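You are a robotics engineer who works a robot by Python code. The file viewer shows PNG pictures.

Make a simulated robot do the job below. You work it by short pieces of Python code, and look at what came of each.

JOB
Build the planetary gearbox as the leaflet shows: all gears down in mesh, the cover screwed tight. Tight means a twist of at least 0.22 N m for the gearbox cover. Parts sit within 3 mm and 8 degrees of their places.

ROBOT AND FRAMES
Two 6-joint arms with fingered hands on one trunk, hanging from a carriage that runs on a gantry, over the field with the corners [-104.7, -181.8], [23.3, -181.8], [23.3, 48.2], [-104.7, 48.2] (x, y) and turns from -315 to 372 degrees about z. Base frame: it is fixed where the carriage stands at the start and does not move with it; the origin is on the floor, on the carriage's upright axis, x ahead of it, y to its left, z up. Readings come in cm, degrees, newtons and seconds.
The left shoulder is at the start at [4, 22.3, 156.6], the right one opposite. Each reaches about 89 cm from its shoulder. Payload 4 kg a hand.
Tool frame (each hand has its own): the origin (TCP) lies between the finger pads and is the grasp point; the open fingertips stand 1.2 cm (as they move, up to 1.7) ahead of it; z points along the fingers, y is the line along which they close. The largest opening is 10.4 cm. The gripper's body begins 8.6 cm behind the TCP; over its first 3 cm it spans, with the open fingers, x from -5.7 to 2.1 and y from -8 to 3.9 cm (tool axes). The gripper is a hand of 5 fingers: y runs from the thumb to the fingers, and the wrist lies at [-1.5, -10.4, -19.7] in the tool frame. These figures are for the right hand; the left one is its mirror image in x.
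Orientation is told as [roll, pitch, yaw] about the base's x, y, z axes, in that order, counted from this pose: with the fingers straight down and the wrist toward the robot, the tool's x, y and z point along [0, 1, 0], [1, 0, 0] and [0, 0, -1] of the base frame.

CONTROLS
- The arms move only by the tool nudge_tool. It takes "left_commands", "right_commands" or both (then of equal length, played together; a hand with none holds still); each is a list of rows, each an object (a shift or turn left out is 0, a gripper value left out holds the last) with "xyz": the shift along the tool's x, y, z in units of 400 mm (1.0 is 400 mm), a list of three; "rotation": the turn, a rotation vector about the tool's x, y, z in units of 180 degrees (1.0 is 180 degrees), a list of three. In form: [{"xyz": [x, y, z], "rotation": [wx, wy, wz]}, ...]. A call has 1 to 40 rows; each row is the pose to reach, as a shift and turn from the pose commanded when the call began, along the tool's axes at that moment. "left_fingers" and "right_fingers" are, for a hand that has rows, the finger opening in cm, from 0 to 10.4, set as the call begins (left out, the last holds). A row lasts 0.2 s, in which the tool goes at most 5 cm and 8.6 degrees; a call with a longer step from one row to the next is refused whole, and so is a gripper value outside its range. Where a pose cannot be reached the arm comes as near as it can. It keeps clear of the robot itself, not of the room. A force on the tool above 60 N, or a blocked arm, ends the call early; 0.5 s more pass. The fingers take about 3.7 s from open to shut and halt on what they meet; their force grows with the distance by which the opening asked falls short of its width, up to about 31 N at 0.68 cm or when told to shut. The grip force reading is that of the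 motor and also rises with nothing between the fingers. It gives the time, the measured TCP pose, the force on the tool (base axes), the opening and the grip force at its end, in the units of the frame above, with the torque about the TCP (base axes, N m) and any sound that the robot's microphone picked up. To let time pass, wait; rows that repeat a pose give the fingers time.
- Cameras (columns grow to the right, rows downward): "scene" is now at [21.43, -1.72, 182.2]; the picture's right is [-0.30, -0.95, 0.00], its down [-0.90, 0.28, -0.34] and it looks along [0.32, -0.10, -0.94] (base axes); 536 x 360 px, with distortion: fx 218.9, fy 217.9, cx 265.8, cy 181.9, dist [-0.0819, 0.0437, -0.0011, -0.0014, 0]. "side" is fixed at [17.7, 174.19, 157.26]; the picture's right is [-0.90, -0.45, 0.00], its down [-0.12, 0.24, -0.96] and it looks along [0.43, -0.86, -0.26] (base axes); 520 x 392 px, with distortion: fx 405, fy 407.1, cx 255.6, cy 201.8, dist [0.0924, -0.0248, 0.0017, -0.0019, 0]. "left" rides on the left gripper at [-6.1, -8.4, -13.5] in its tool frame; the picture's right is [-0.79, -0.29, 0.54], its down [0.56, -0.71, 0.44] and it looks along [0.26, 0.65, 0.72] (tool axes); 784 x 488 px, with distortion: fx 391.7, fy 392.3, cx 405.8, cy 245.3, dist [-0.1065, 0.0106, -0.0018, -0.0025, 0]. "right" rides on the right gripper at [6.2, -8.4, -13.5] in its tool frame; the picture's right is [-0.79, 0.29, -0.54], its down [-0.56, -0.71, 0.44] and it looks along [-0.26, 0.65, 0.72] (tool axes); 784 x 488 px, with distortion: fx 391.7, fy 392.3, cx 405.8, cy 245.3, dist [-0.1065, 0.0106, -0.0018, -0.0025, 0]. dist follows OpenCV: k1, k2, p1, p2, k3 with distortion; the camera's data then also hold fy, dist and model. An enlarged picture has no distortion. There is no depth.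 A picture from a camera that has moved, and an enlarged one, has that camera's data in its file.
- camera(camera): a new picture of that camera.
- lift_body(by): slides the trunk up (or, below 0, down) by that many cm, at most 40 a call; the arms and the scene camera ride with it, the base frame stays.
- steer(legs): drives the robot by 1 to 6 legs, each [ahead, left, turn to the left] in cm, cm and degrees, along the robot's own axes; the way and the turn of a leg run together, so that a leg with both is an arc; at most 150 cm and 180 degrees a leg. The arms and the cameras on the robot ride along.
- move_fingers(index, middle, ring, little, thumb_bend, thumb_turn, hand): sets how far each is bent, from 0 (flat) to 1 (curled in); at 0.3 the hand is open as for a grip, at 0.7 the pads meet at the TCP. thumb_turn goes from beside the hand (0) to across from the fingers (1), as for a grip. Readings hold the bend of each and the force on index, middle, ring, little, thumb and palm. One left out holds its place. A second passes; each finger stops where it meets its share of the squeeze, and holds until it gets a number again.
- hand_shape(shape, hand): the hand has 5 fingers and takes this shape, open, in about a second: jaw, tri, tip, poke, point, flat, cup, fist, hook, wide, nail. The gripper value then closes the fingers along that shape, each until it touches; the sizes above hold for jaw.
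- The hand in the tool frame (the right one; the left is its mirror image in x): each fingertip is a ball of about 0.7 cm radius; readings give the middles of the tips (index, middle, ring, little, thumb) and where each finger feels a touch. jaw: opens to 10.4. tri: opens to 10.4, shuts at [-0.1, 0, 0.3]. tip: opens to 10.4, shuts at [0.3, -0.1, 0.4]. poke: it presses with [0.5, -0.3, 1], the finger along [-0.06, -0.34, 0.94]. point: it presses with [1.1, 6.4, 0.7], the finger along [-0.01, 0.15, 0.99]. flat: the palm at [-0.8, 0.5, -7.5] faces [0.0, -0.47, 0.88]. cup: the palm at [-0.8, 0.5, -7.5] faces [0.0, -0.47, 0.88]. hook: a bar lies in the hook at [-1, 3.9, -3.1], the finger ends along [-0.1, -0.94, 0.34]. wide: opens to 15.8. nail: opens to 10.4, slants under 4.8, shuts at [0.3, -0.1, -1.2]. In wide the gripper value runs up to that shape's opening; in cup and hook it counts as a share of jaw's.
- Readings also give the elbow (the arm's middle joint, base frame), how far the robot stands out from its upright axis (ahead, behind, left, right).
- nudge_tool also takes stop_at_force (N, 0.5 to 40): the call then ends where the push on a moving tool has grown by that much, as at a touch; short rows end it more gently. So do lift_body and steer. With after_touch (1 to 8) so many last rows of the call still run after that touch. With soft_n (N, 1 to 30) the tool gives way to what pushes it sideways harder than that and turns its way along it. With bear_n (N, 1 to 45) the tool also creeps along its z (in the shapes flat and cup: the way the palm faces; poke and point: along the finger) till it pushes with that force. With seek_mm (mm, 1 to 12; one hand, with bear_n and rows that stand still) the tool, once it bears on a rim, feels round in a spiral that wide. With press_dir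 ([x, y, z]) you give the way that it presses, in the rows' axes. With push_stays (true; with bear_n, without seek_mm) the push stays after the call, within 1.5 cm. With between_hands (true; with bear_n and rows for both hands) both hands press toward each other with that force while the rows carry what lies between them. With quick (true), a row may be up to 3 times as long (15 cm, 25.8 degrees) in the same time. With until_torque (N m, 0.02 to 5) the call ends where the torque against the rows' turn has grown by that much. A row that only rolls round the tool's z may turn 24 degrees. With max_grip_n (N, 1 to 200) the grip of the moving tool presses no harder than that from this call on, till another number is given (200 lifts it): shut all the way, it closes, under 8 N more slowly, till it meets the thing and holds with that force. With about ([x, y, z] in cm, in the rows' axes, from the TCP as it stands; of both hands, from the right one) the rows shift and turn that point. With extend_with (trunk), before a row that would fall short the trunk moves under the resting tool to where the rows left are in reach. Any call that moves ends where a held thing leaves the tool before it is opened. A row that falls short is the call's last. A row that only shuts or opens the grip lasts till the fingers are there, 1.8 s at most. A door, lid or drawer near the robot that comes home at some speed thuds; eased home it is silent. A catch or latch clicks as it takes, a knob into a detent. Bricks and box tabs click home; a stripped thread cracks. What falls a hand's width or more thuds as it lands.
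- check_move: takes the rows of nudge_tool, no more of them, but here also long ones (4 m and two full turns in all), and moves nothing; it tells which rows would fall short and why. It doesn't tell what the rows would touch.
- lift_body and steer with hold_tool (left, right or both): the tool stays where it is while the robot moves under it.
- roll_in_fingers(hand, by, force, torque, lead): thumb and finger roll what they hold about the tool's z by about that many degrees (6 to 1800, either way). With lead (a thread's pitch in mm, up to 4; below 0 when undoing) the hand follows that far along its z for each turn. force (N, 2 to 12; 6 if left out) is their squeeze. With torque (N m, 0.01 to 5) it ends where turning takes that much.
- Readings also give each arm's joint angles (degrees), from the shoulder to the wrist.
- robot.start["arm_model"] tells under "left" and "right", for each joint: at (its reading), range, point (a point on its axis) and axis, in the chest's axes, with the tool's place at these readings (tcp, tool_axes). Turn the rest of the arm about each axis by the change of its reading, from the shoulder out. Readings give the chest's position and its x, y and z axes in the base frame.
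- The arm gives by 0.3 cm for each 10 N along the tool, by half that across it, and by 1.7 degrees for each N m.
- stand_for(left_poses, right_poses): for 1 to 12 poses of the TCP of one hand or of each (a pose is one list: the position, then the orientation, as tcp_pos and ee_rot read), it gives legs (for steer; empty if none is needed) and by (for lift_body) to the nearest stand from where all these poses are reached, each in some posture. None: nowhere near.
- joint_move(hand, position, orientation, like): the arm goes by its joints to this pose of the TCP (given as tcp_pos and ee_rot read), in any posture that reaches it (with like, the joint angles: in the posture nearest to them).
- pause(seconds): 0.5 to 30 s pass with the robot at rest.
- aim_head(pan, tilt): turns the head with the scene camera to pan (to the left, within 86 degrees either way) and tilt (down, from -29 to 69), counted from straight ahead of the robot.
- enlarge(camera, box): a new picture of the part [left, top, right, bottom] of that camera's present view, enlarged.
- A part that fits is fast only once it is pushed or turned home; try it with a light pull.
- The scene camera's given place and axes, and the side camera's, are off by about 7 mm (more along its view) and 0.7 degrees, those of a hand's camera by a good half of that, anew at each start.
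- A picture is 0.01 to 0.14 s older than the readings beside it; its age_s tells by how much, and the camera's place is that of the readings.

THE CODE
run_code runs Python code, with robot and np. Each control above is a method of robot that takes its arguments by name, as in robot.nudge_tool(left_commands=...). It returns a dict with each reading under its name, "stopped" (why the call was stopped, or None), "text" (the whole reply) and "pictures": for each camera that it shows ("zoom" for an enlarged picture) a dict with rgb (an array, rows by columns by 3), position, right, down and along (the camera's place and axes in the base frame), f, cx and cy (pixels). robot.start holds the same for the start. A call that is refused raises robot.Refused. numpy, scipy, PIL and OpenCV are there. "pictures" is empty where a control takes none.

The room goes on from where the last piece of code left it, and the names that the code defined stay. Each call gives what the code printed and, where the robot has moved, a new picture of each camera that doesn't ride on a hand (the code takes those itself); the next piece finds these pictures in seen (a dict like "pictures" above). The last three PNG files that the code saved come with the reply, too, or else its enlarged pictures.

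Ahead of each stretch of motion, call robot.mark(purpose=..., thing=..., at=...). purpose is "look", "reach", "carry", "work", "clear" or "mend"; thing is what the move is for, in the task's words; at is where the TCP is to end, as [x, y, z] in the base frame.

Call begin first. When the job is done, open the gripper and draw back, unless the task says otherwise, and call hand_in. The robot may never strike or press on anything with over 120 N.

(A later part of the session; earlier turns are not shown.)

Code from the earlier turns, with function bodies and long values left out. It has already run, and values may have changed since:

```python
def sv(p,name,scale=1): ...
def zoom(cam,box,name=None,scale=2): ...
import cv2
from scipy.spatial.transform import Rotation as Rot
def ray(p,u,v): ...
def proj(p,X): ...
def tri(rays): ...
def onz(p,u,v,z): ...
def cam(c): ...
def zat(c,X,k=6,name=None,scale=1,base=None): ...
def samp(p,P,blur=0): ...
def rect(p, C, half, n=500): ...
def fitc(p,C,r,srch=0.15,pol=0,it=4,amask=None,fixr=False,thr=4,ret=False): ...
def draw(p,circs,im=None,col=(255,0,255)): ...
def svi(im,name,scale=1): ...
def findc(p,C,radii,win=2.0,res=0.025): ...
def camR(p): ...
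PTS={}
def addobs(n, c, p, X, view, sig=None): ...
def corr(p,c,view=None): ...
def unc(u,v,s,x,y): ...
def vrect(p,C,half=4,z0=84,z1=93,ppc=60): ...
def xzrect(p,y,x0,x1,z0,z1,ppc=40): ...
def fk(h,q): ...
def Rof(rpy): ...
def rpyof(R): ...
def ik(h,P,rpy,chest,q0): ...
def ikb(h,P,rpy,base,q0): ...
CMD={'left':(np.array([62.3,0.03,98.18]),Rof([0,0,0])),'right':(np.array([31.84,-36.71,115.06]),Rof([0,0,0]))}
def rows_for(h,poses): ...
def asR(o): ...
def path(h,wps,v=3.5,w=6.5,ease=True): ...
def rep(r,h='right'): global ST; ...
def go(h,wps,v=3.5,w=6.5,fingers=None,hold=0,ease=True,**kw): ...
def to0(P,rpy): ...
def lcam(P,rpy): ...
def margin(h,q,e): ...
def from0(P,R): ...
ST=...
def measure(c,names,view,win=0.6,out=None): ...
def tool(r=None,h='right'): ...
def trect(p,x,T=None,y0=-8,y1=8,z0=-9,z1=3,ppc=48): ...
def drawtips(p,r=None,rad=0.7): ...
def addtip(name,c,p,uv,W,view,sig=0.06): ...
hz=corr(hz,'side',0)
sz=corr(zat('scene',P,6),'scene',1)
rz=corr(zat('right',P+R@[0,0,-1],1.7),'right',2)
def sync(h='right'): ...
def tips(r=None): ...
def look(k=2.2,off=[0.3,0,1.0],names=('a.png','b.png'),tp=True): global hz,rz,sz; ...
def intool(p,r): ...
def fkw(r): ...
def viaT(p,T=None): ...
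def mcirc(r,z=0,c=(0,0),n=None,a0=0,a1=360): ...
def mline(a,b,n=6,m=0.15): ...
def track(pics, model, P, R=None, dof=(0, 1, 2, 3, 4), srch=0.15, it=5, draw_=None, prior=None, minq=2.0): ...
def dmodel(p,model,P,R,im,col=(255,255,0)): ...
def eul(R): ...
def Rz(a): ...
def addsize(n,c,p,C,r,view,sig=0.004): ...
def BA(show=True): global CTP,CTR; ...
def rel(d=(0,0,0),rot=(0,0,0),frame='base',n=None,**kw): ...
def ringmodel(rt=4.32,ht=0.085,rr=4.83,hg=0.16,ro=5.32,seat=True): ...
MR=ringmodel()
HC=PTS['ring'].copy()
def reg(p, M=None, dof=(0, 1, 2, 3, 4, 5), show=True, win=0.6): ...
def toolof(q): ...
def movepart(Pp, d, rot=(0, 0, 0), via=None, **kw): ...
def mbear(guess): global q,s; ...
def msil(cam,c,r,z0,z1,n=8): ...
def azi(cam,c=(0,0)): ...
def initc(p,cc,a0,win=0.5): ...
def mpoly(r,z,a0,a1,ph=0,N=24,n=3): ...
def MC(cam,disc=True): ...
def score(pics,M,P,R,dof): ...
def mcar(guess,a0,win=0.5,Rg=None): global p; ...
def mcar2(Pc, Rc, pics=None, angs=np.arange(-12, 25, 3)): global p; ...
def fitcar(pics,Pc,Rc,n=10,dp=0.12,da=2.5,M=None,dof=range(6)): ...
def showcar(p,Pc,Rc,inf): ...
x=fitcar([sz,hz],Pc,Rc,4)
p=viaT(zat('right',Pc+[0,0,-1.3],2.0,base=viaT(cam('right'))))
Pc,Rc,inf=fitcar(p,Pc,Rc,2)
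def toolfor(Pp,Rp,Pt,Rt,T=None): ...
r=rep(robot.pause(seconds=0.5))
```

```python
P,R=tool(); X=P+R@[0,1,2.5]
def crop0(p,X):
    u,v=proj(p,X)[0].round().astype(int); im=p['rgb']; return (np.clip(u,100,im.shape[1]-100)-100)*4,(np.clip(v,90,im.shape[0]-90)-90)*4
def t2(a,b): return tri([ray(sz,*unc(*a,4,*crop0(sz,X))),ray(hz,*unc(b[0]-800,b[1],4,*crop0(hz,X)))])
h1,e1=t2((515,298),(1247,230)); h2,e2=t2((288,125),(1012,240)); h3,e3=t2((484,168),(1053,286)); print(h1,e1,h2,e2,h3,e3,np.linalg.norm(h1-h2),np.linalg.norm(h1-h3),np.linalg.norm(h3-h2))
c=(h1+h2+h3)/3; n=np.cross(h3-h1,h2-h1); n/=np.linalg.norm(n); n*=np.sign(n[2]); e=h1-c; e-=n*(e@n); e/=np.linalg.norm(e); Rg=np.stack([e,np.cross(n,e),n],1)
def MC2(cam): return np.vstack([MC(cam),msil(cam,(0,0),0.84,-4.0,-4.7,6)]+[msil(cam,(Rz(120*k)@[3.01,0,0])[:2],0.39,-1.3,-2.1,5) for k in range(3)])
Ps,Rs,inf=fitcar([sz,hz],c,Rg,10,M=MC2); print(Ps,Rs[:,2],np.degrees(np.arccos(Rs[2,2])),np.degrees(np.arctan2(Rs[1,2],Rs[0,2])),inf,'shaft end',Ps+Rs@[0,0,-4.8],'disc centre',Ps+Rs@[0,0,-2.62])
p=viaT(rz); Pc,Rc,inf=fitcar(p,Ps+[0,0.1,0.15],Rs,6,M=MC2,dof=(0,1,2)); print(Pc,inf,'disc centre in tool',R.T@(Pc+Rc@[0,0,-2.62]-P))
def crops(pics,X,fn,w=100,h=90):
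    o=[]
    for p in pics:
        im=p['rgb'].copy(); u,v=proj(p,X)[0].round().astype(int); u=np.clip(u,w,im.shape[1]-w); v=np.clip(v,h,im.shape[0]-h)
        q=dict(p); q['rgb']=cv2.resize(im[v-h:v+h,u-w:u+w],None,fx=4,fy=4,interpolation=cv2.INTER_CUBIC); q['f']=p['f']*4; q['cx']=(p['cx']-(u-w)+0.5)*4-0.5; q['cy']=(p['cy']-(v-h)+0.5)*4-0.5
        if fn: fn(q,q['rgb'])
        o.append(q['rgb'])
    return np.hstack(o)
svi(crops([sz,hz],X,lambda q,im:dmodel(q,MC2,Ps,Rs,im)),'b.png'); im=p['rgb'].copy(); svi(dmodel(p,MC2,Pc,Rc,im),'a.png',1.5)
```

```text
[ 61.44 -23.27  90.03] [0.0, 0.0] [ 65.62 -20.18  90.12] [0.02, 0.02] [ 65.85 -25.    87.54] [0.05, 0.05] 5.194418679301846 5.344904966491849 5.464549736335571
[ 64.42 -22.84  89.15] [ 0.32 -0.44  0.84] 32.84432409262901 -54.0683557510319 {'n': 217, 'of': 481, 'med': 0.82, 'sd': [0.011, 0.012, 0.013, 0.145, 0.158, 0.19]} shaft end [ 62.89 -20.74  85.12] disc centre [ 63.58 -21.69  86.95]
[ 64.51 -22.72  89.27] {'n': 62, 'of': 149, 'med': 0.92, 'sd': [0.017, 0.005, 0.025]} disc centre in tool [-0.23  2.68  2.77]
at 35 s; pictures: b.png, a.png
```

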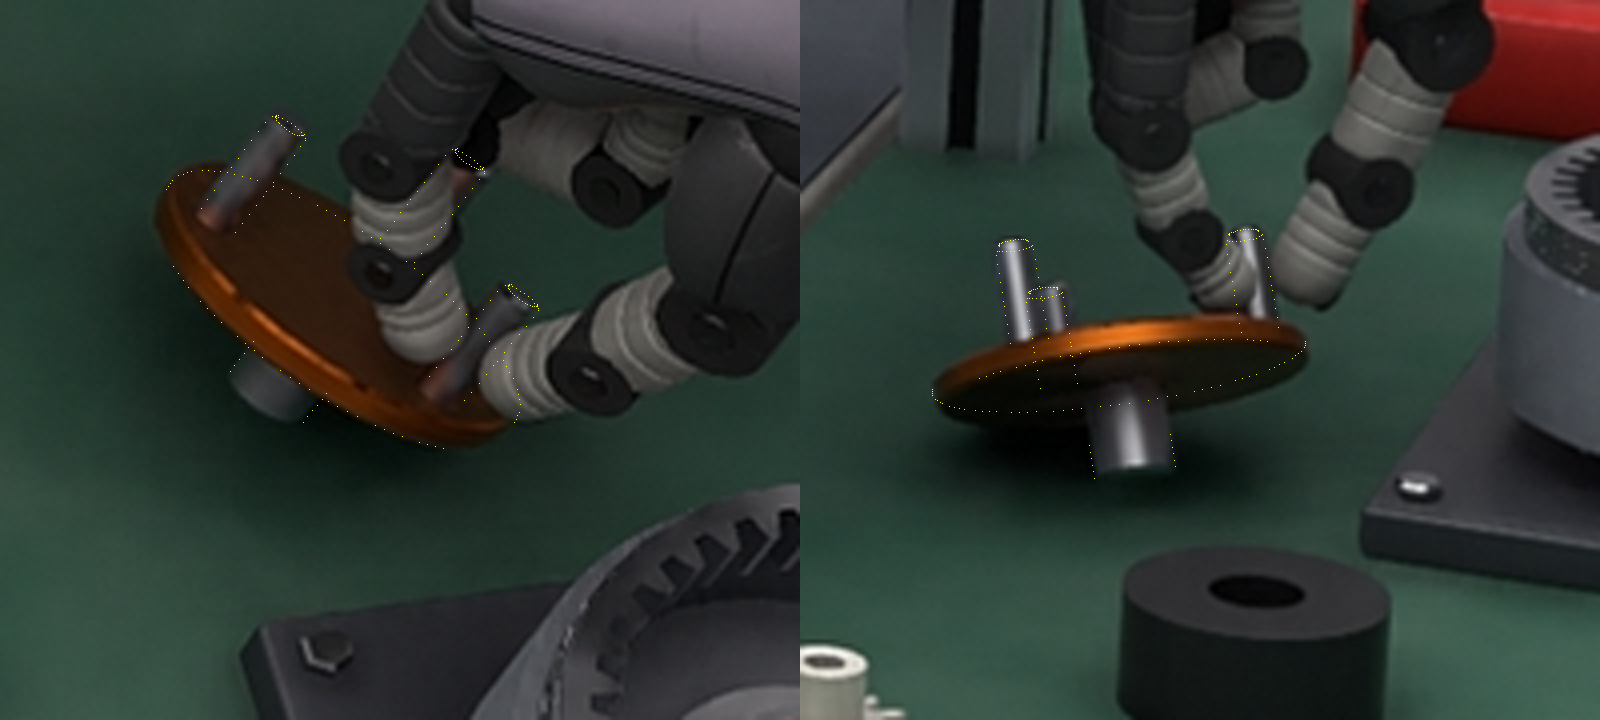

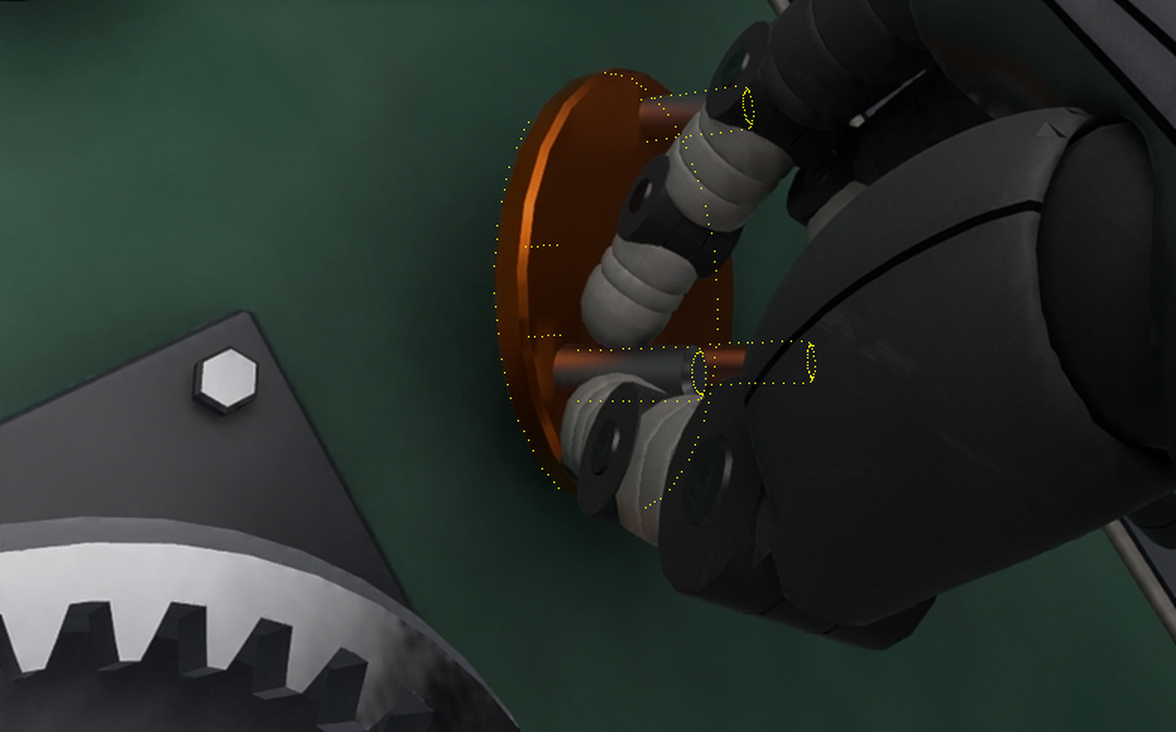

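```python
def mconvex(cam,prof,N=24,ph=0,n=3):
    # silhouette edges of a convex turned polygon body; prof: list of (r,z) from top to bottom
    A=np.radians(ph+np.arange(N)*360/N); V=np.array([[[r*np.cos(a),r*np.sin(a),z] for a in A] for r,z in prof]); K=len(prof)
    vis=np.zeros((K+1,N),bool); vis[0]=cam[2]>prof[0][1]; vis[K]=cam[2]<prof[-1][1]
    for i in range(K-1):
        nn=np.cross(V[i+1]-V[i],np.roll(V[i],-1,0)-V[i]); vis[i+1]=((cam-V[i])*nn).sum(1)>0
    return np.vstack([mline(V[i,k],V[i,(k+1)%N],n,0.2) for i in range(K) for k in range(N) if vis[i,k]!=vis[i+1,k]])
def MC(cam):
    L=[mconvex(cam,[(3.79,-2.31),(3.912,-2.43),(3.912,-2.79),(3.79,-2.91)],n=4)]
    for k in range(3):
        c=(Rz(120*k)@[3.01,0,0])[:2]; a=azi(cam,c); L+=[msil(cam,c,0.391,-0.2,-1.6,7)]
        if cam[2]>0.15*np.linalg.norm(cam): L+=[mcirc(0.305,0,c,16,a-100,a+100)]
        if cam[2]>0.7*np.linalg.norm(cam): L+=[mcirc(0.391,-0.085,c,10,a+100,a+260)]
        else: L+=[mcirc(0.305,0,c,6,a+140,a+220)]
    return np.vstack(L)
def MC2(cam): return np.vstack([MC(cam),msil(cam,(0,0),0.84,-4.0,-4.7,6)])
Ps,Rs,inf=fitcar([sz,hz],Ps,Rs,8,M=MC2); D=Ps+Rs@[0,0,-2.61]; print(Ps,Rs[:,2],np.degrees(np.arccos(Rs[2,2])),np.degrees(np.arctan2(Rs[1,2],Rs[0,2])),inf,'disc centre',D)
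svi(crops([sz,hz],X,lambda q,im:dmodel(q,MC2,Ps,Rs,im)),'b.png')
def lean(yaw,a): return Rof([0,0,yaw])@Rot.from_rotvec(np.radians(a)*np.array([0.1,0.995,0])).as_matrix()
print('lean + moves the wrist by',lean(31,10)@[0,0,-19.7])
need=[('ring',[-15,15,45],(91,100)),('pf',[20],(87,97)),('sun',[40],(88,98)),('pl',[40],(87,95)),('pn',[25],(87,96))]
for b in ((-5,19.1,9,140.6),(-1,19.7,9,140.6),(0,19.5,9,140.6),(0,19.5,9,138),(1,20,9,140.6)):
    ms=[min(margin('right',*ikb('right',PTS[n]*[1,1,0]+[0,0,z],[0,0,y],b,[7,0,0,80,0,-50,-y])) for y in ys for z in zs) for n,ys,zs in need]
    print(b,np.round(ms))
    for a in (0,8,16):
        Rg=lean(31,a); print('   pick',a,ikb('right',D-Rg@[0.45,-0.08,0.35],rpyof(Rg),b,ST['right_joint angles']))
    for y in (31,55):
        Rg=lean(y,-28); print('   place',y,ikb('right',HC+[0,0,1],rpyof(Rg),b,ST['right_joint angles']))
```

```text
[ 64.43 -22.9   89.2 ] [ 0.31 -0.44  0.84] 32.61295799621704 -54.71303474076374 {'n': 214, 'of': 369, 'med': 0.52, 'sd': [0.012, 0.013, 0.013, 0.179, 0.194, 0.234]} disc centre [ 63.62 -21.75  87.01]
lean + moves the wrist by [ 2.05 -2.74 19.4 ]
(-5, 19.1, 9, 140.6) [36. 34. 30. 26. 27.]
   pick 0 (array([ 49.27,  26.73,   0.  ,  19.21,  52.54, -48.8 , -65.69]), np.float64(1.2185055652379821))
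   pick 8 (array([ 49.18,  27.71,   0.  ,  19.58,  54.93, -52.15, -62.82]), np.float64(2.733280442078967))
   pick 16 (array([ 48.95,  28.63,   0.  ,  19.93,  57.41, -55.1 , -59.81]), np.float64(4.265406886241104))
   place 31 (array([ -7.24,  38.08,   0.  ,  94.02,  25.91, -39.6 , -23.15]), np.float64(5.940914045742799e-13))
   place 55 (array([ -6.82,  48.22,   0.  ,  90.65,  66.7 , -38.78, -64.82]), np.float64(5.979797156239628e-14))
(-1, 19.7, 9, 140.6) [25. 40. 28. 19. 15.]
   pick 0 (array([ 35.13,  29.73,   0.  ,  40.84,  54.59, -56.4 , -55.92]), np.float64(1.4989885851112766e-10))
   pick 8 (array([ 47.32,  30.03,   0.  ,  20.13,  58.49, -57.66, -64.91]), np.float64(0.7959324638169021))
   pick 16 (array([ 47.07,  30.84,   0.  ,  20.4 ,  60.67, -60.42, -61.76]), np.float64(2.3869163548623025))
   place 31 (array([-17.08,  43.  ,   0.  ,  99.62,  22.75, -35.02, -14.01]), np.float64(2.2088292114471172e-14))
   place 55 (array([-18.21,  54.97,   0.  ,  97.1 ,  68.46, -29.88, -59.56]), np.float64(3.606204299547707e-14))
(0, 19.5, 9, 140.6) [20. 40. 28. 18. 10.]
   pick 0 (array([ 30.61,  30.38,   0.  ,  47.66,  54.69, -57.17, -52.32]), np.float64(2.8631009110713253e-14))
   pick 8 (array([ 46.88,  30.37,   0.  ,  20.24,  59.28, -59.09, -65.26]), np.float64(0.2348593983928078))
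   pick 16 (array([ 46.62,  31.17,   0.  ,  20.5 ,  61.41, -61.81, -62.09]), np.float64(1.8380885693023197))
   place 31 (array([-19.47,  43.75,   0.  , 101.11,  20.98, -34.13, -11.32]), np.float64(1.8540800571672406e-14))
   place 55 (array([-21.18,  56.32,   0.  ,  98.96,  67.35, -27.52, -57.16]), np.float64(3.36228224296547e-14))
(0, 19.5, 9, 138) [ 6. 39. 23. 14. -3.]
   pick 0 (array([ 27.87,  31.96,   0.  ,  55.75,  53.94, -60.42, -46.77]), np.float64(1.9255831807611455e-14))
   pick 8 (array([ 37.99,  32.09,   0.  ,  39.27,  58.88, -64.84, -53.71]), np.float64(9.821838166128659e-15))
   pick 16 (array([ 48.82,  32.06,   0.  ,  20.53,  60.59, -65.78, -60.83]), np.float64(1.0236301862936414))
   place 31 (array([-21.9 ,  48.66,   0.  , 105.02,  20.41, -35.22,  -5.3 ]), np.float64(2.0183761383161228e-14))
   place 55 (array([-25.27,  62.54,   0.  , 102.8 ,  65.62, -23.97, -49.2 ]), np.float64(1.4152829467642877e-10))
(1, 20, 9, 140.6) [ 5. 41. 28. 16. -1.]
   pick 0 (array([ 27.62,  31.53,   0.  ,  51.44,  55.78, -57.52, -50.85]), np.float64(1.3551447958094066e-14))
   pick 8 (array([ 41.36,  31.51,   0.  ,  28.78,  60.54, -61.43, -61.37]), np.float64(6.665328726364686e-14))
   pick 16 (array([ 45.99,  31.98,   0.  ,  20.63,  62.44, -63.02, -62.78]), np.float64(1.4984601817882217))
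   place 31 (array([-22.28,  45.66,   0.  , 101.8 ,  19.83, -32.1 ,  -8.18]), np.float64(1.1852316788655303e-11))
   place 55 (array([-24.44,  58.77,   0.  ,  99.87,  68.51, -24.32, -56.27]), np.float64(4.7823060243941985e-14))
at 35 s; pictures: b.png
```

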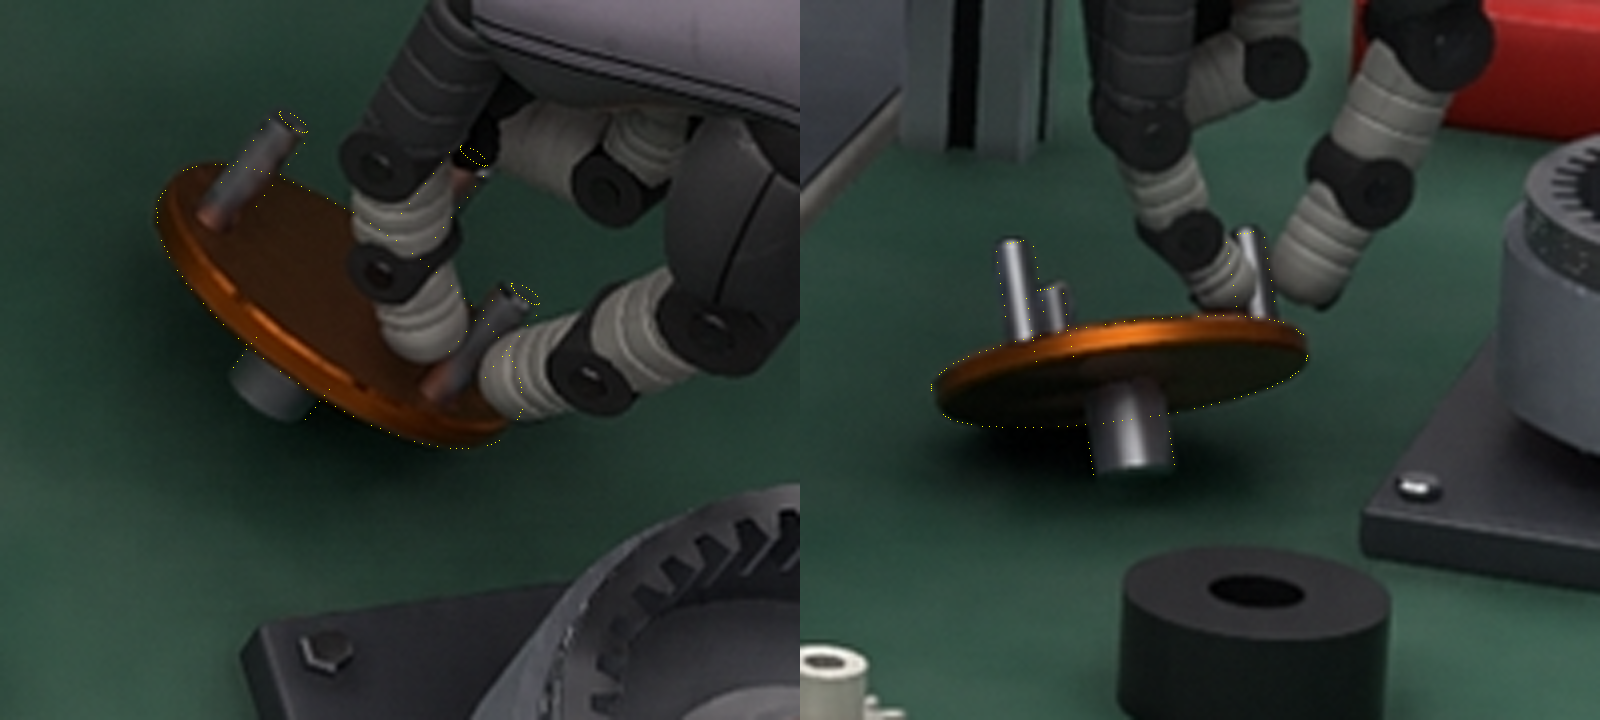

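```python
Rg=Rof([0,0,29.5]); G=D-Rg@[0.47,-0.08,0.35]
robot.mark(purpose='mend',thing='carrier',at=G.tolist())
P,R=CMD['right']
ps=[(P+[0,0,z],R) for z in (0.0,0.05,0.3,0.9,1.6,2.1)]
r=robot.nudge_tool(right_commands=rows_for('right',ps),right_fingers=3.0,max_grip_n=8); CMD['right']=ps[-1]; rep(r)
r=robot.steer(legs=[[4.5,0,0]],hold_tool='right'); rep(r); print(r['chest position'],r['robot x, y, heading'])
sz=corr(zat('scene',D,6),'scene'); hz=corr(zat('side',D,6),'side')
svi(crops([sz,hz],D,lambda q,im:dmodel(q,MC2,Ps,Rs,im)),'b.png')
```

```text
t 38.1 stop: None | pos [61.12, -22.79, 91.86] rot [-0.5, 0.1, 32.3] cmd [ 61.2  -22.86  91.95] F [-0.8, 0.4, -0.5] T [-0.02, -0.02, -0.01] gap 3.16 grip 0.0 ff [0.0, 0.0, 0.1, 0.0, 0.1, 0.0]
   ["right joints allow a turn about the tool's z of: [120.0, -10.0]"]
t 39.8 stop: None | pos [60.9, -22.85, 91.89] rot [-0.3, 0.0, 32.3] cmd [ 61.2  -22.86  91.95] F [0.5, 0.1, 0.0] T [0.01, 0.03, -0.03] gap 3.16 grip 0.1 ff [0.0, 0.0, 0.1, 0.0, 0.1, 0.0]
[-0.65, 19.73, 140.59] [-0.41, 19.68, 8.9]
at 40 s; pictures: scene, side, b.png
```

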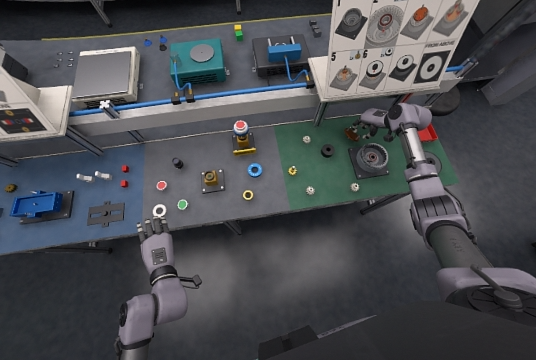

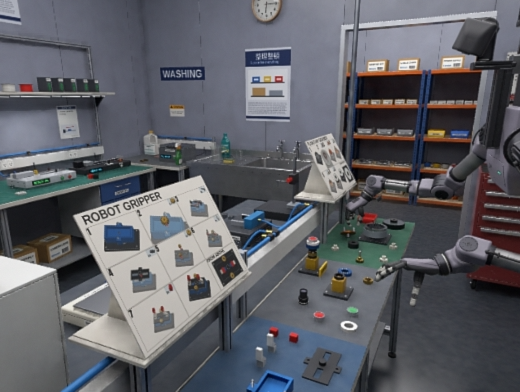

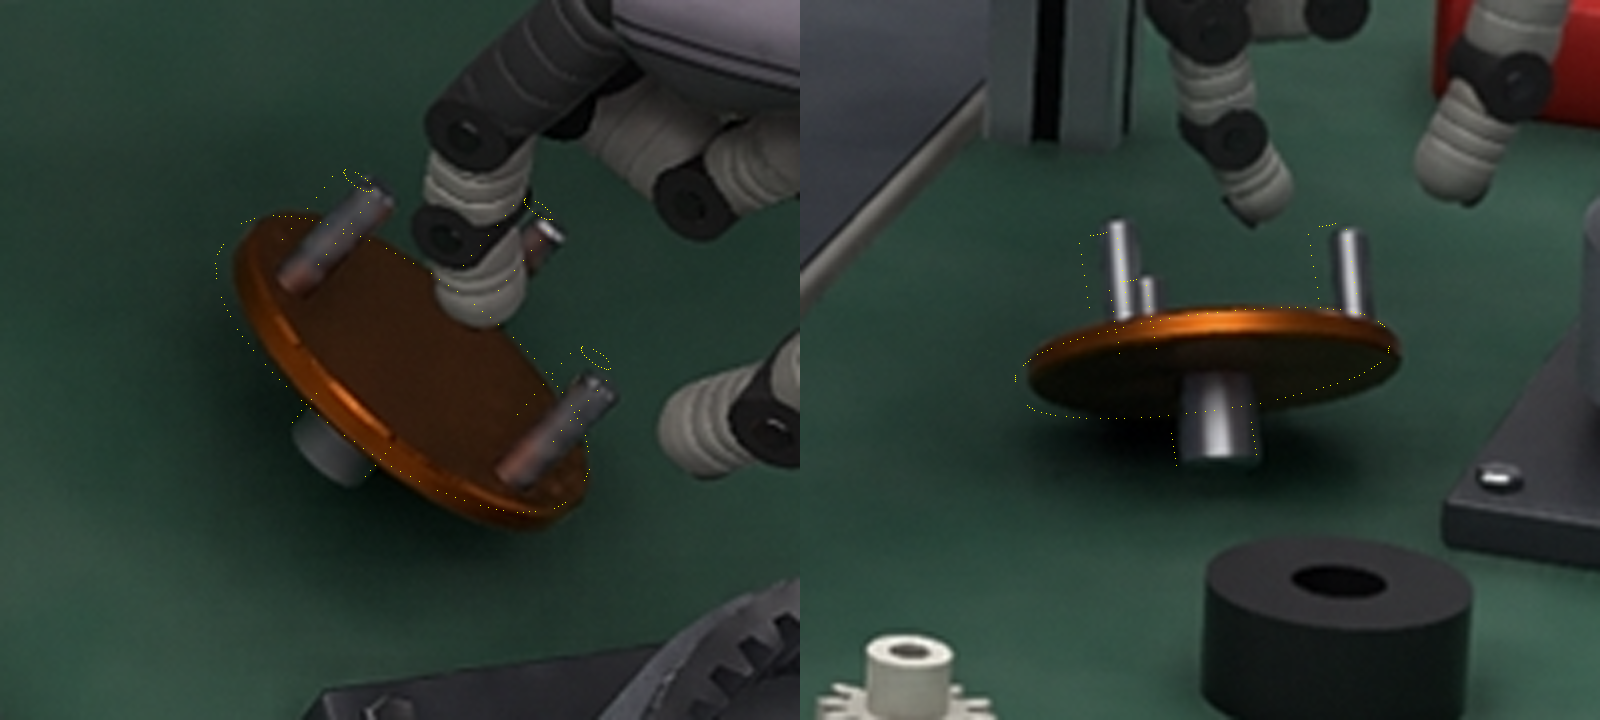

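```python
def samepose(p,q):
    o=dict(p); o.update({k:q[k] for k in('position','right','down','along')}); return o
SREG=reg(corr(zat('scene',HC,6),'scene'),MR,dof=(0,1,5))
sz=samepose(zat('scene',D,6),SREG); hz=corr(zat('side',D,6),'side'); X=D
h1,e1=t2((600,385),(1349,231)); h2,e2=t2((380,192),(1117,223)); h3,e3=t2((551,230),(1146,279)); print(h1,e1,h2,e2,h3,e3,np.linalg.norm(h1-h2),np.linalg.norm(h1-h3),np.linalg.norm(h3-h2))
c=(h1+h2+h3)/3; n=np.cross(h3-h1,h2-h1); n/=np.linalg.norm(n); n*=np.sign(n[2]); e=h1-c; e-=n*(e@n); e/=np.linalg.norm(e); Rg=np.stack([e,np.cross(n,e),n],1)
def pcar(Ps,Rs,inf):
    D=Ps+Rs@[0,0,-2.61]; print(Ps,'tilt',np.degrees(np.arccos(Rs[2,2])).round(1),'az',np.degrees(np.arctan2(Rs[1,2],Rs[0,2])).round(1),inf,'disc centre',D); return D
Ps,Rs,inf=fitcar([sz,hz],c,Rg,8,M=MC2); D=pcar(Ps,Rs,inf)
svi(crops([sz,hz],D,lambda q,im:dmodel(q,MC2,Ps,Rs,im)),'b.png')
```

```text
ring [ 0.04 -0.04  0.  ] [-0.    0.    0.12] {'n': 476, 'of': 544, 'med': 0.18, 'sd': [0.003, 0.003, 0.044]}
[ 61.06 -23.51  89.81] [0.0, 0.0] [ 65.26 -20.53  90.27] [0.02, 0.02] [ 65.62 -24.96  87.56] [0.05, 0.05] 5.168696425245041 5.2903448129862936 5.196482604624806
[ 64.06 -23.14  89.18] tilt 33.0 az -62.9 {'n': 241, 'of': 378, 'med': 0.43, 'sd': [0.01, 0.011, 0.011, 0.142, 0.187, 0.248]} disc centre [ 63.41 -21.88  86.99]
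at 40 s; pictures: b.png
```

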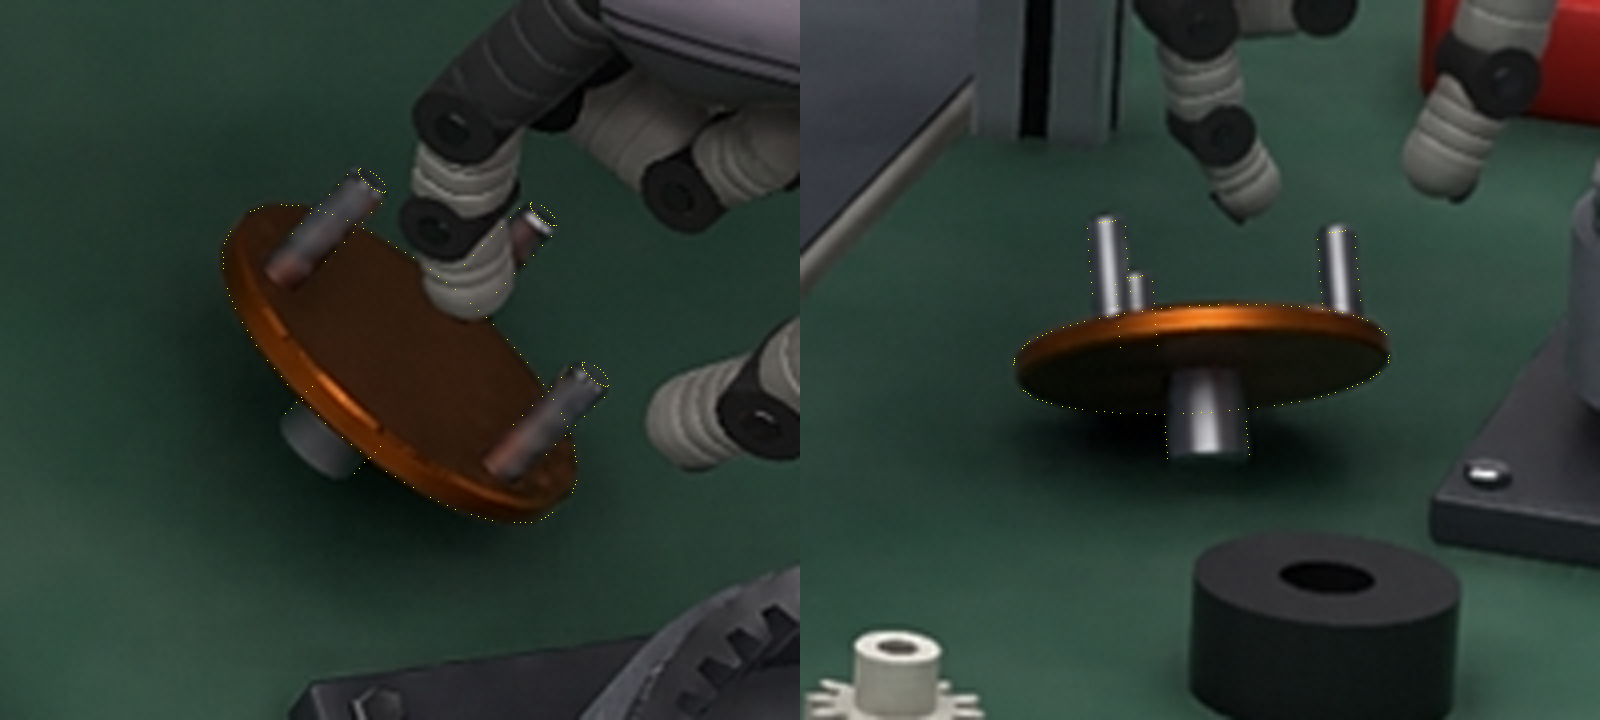

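```python
BASE=(-0.55,19.75,9,140.6)
CMD['right']=(np.array([61.0,-22.84,91.9]),Rof([-0.3,0,32.35]))
for a in (4,6,8,10):
    Rg=lean(21,a); print(a,ikb('right',D-Rg@[0.47,-0.08,0.33],rpyof(Rg),BASE,ST['right_joint angles']))
Rg=lean(21,6); G=D+[0,0.08,0.12]-Rg@[0.47,-0.08,0.33]
print(robot.check_move(right_commands=rows_for('right',[(G,Rg)]))['text'])
go('right',[(G*[1,1,0]+[0,0,91.7],Rg)],v=0.35,w=1.6,fingers=9.2)
go('right',[(G+[0,0,0.7],Rg)],v=0.8)
print(ST['right_fingertips'])
def mcar3(Ps,Rs,n=3):
    global p,sz,hz
    D=Ps+Rs@[0,0,-2.61]; P,R=tool()
    sz=samepose(zat('scene',D,6),SREG); hz=corr(zat('side',D,6),'side'); p=viaT(zat('right',D,1.7,base=viaT(cam('right'))))
    Ps,Rs,inf=fitcar([sz,hz],Ps,Rs,n,M=MC2); pcar(Ps,Rs,inf)
    Pc,Rc,inf=fitcar(p,Ps+[0,0.08,0.12],Rs,8,dp=0.15,da=0,dof=(0,1,2)); Pc,Rc,inf=fitcar(p,Pc,Rc,n,dp=0.08,da=1); Dc=pcar(Pc,Rc,inf)
    print('disc centre in tool',R.T@(Dc-P),'normal',(R.T@Rc[:,2]).round(3))
    for t in tips(): 
        l=Rc.T@(P+R@t-Dc); print('  tip radius',np.hypot(*l[:2]).round(2),'above mid plane',l[2].round(2),'angle',np.degrees(np.arctan2(l[1],l[0])).round(1))
    svi(crops([sz,hz],D,lambda q,im:dmodel(q,MC2,Ps,Rs,im)),'b.png'); im=drawtips(p); svi(dmodel(p,MC,Pc,Rc,im),'a.png',1.5)
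    return Ps,Rs,Pc,Rc
Ps,Rs,Pc,Rc=mcar3(Ps,Rs)
```

```text
4 (array([ 30.72,  30.28,   0.  ,  46.83,  52.6 , -54.7 , -41.29]), np.float64(2.7711590347964915e-11))
6 (array([ 33.04,  30.53,   0.  ,  42.95,  54.67, -55.61, -43.38]), np.float64(2.3492370659124742e-14))
8 (array([ 35.97,  30.7 ,   0.  ,  37.99,  56.62, -56.41, -46.02]), np.float64(7.013145704998232e-12))
10 (array([ 40.34,  30.77,   0.  ,  30.52,  58.44, -56.84, -50.03]), np.float64(1.533352387246451e-11))
every row is in reach
right fingertips at the last pose, as now bent (base frame): [[65.3, -20.7, 87.0], [63.8, -23.7, 92.1], [64.2, -25.3, 92.7], [64.5, -27.0, 93.1], [61.5, -23.0, 87.1]]
t 42.1 stop: None | pos [63.57, -22.22, 91.67] rot [5.7, 0.5, 21.0] cmd [ 63.67 -22.23  91.7 ] F [-0.3, 0.2, -0.9] T [0.02, 0.01, 0.04] gap 9.09 grip 0.0 ff [0.0, 0.0, 0.0, 0.1, 0.0, 0.1]
   ["right joints allow a turn about the tool's z of: [120.0, -20.0]"]
t 44.3 stop: None | pos [63.69, -21.99, 88.12] rot [5.7, 0.5, 21.0] cmd [ 63.67 -22.23  88.09] F [0.6, 0.1, 0.2] T [0.01, 0.01, 0.0] gap 9.09 grip 0.1 ff [0.0, 0.0, 0.0, 0.1, 0.0, 0.1]
   ["right joints allow a turn about the tool's z of: [110.0, -10.0]"]
[[1.0, 5.21, 0.46], [-0.99, -0.36, -4.84], [-2.6, -0.68, -5.61], [-4.15, -1.06, -6.25], [-0.06, -5.37, 0.3]]
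[ 64.06 -23.15  89.18] tilt 32.9 az -62.8 {'n': 232, 'of': 375, 'med': 0.41, 'sd': [0.009, 0.011, 0.011, 0.155, 0.2, 0.281]} disc centre [ 63.41 -21.89  86.99]
[ 63.99 -22.92  89.34] tilt 32.8 az -63.0 {'n': 103, 'of': 141, 'med': 0.26, 'sd': [0.006, 0.003, 0.013, 0.119, 0.116, 0.135]} disc centre [ 63.35 -21.66  87.15]
disc centre in tool [ 0.33 -0.2   1.01] normal [-0.45  0.05 -0.89]
  tip radius 5.45 above mid plane 0.46 angle -157.2
  tip radius 5.21 above mid plane 0.56 angle 14.2
at 44 s; pictures: scene, side, b.png, a.png
```

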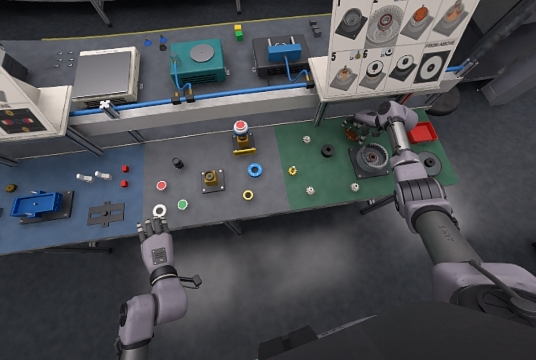

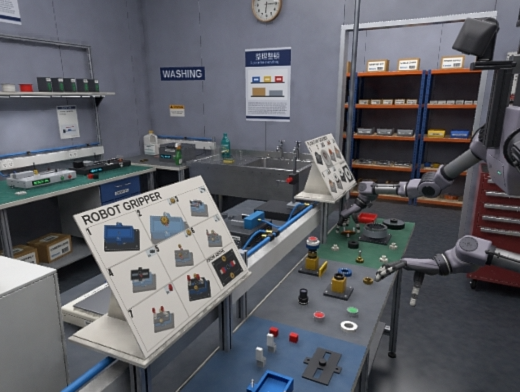

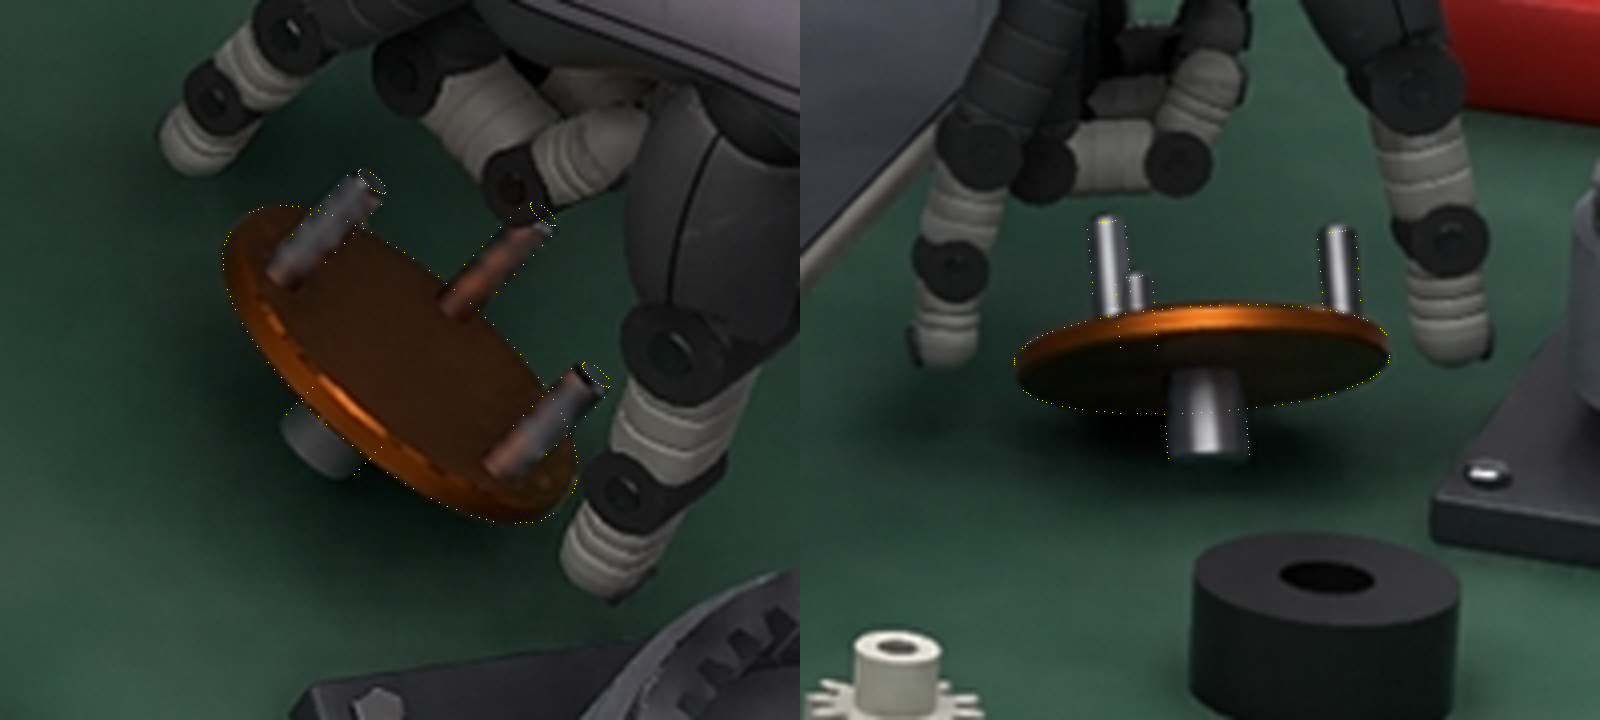

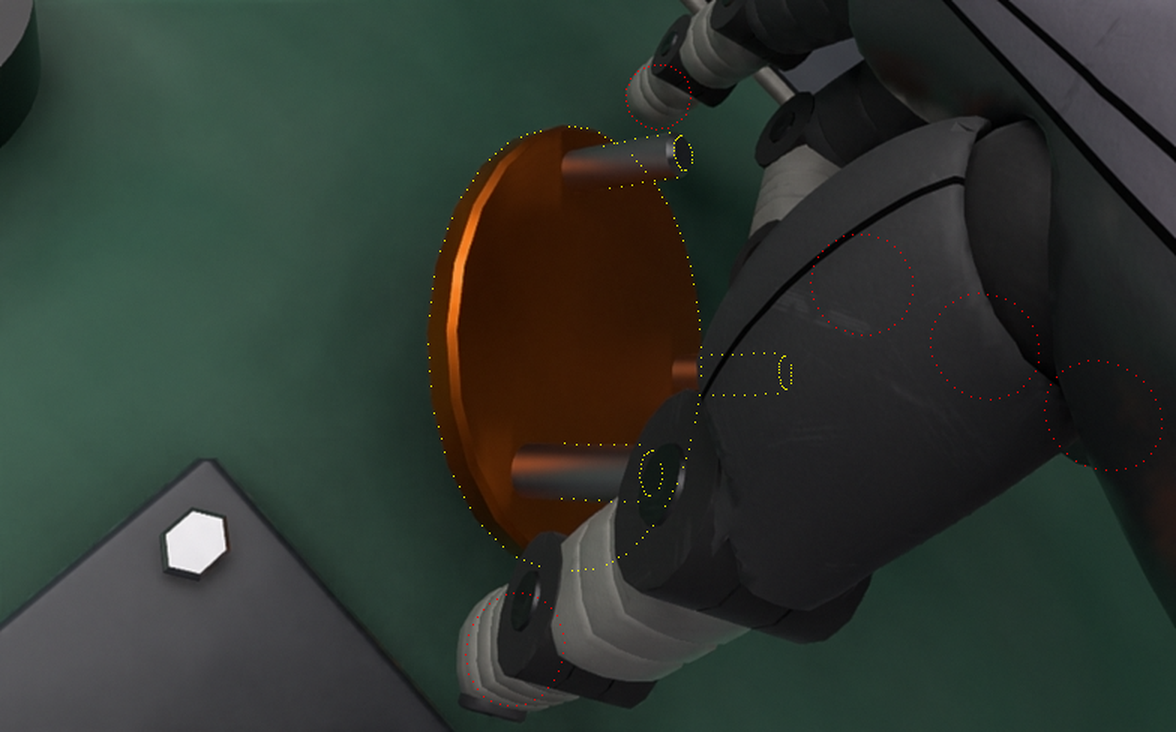

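```python
rel([-0.14,-0.15,0.70],frame='tool',v=0.4)
Ps,Rs,Pc,Rc=mcar3(Ps,Rs,1)
```

```text
t 45.1 stop: None | pos [63.44, -22.16, 87.45] rot [5.8, 0.6, 21.0] cmd [ 63.55 -22.35  87.38] F [-0.1, -0.4, -1.1] T [0.0, 0.0, -0.03] gap 9.09 grip 0.1 ff [0.0, 0.0, 0.0, 0.1, 0.0, 0.1]
   ["right joints allow a turn about the tool's z of: [100.0, -10.0]"]
[ 64.07 -23.17  89.17] tilt 33.0 az -62.8 {'n': 233, 'of': 375, 'med': 0.42, 'sd': [0.01, 0.012, 0.012, 0.158, 0.196, 0.27]} disc centre [ 63.42 -21.91  86.98]
[ 64.7  -23.    88.48] tilt 33.2 az -62.4 {'n': 69, 'of': 122, 'med': 0.52, 'sd': [0.012, 0.004, 0.02, 0.167, 0.146, 0.168]} disc centre [ 64.03 -21.74  86.3 ]
disc centre in tool [0.06 0.72 1.16] normal [-0.46  0.05 -0.89]
  tip radius 4.62 above mid plane 0.44 angle -151.8
  tip radius 6.13 above mid plane 0.49 angle 11.2
at 45 s; pictures: scene, side, b.png, a.png
```

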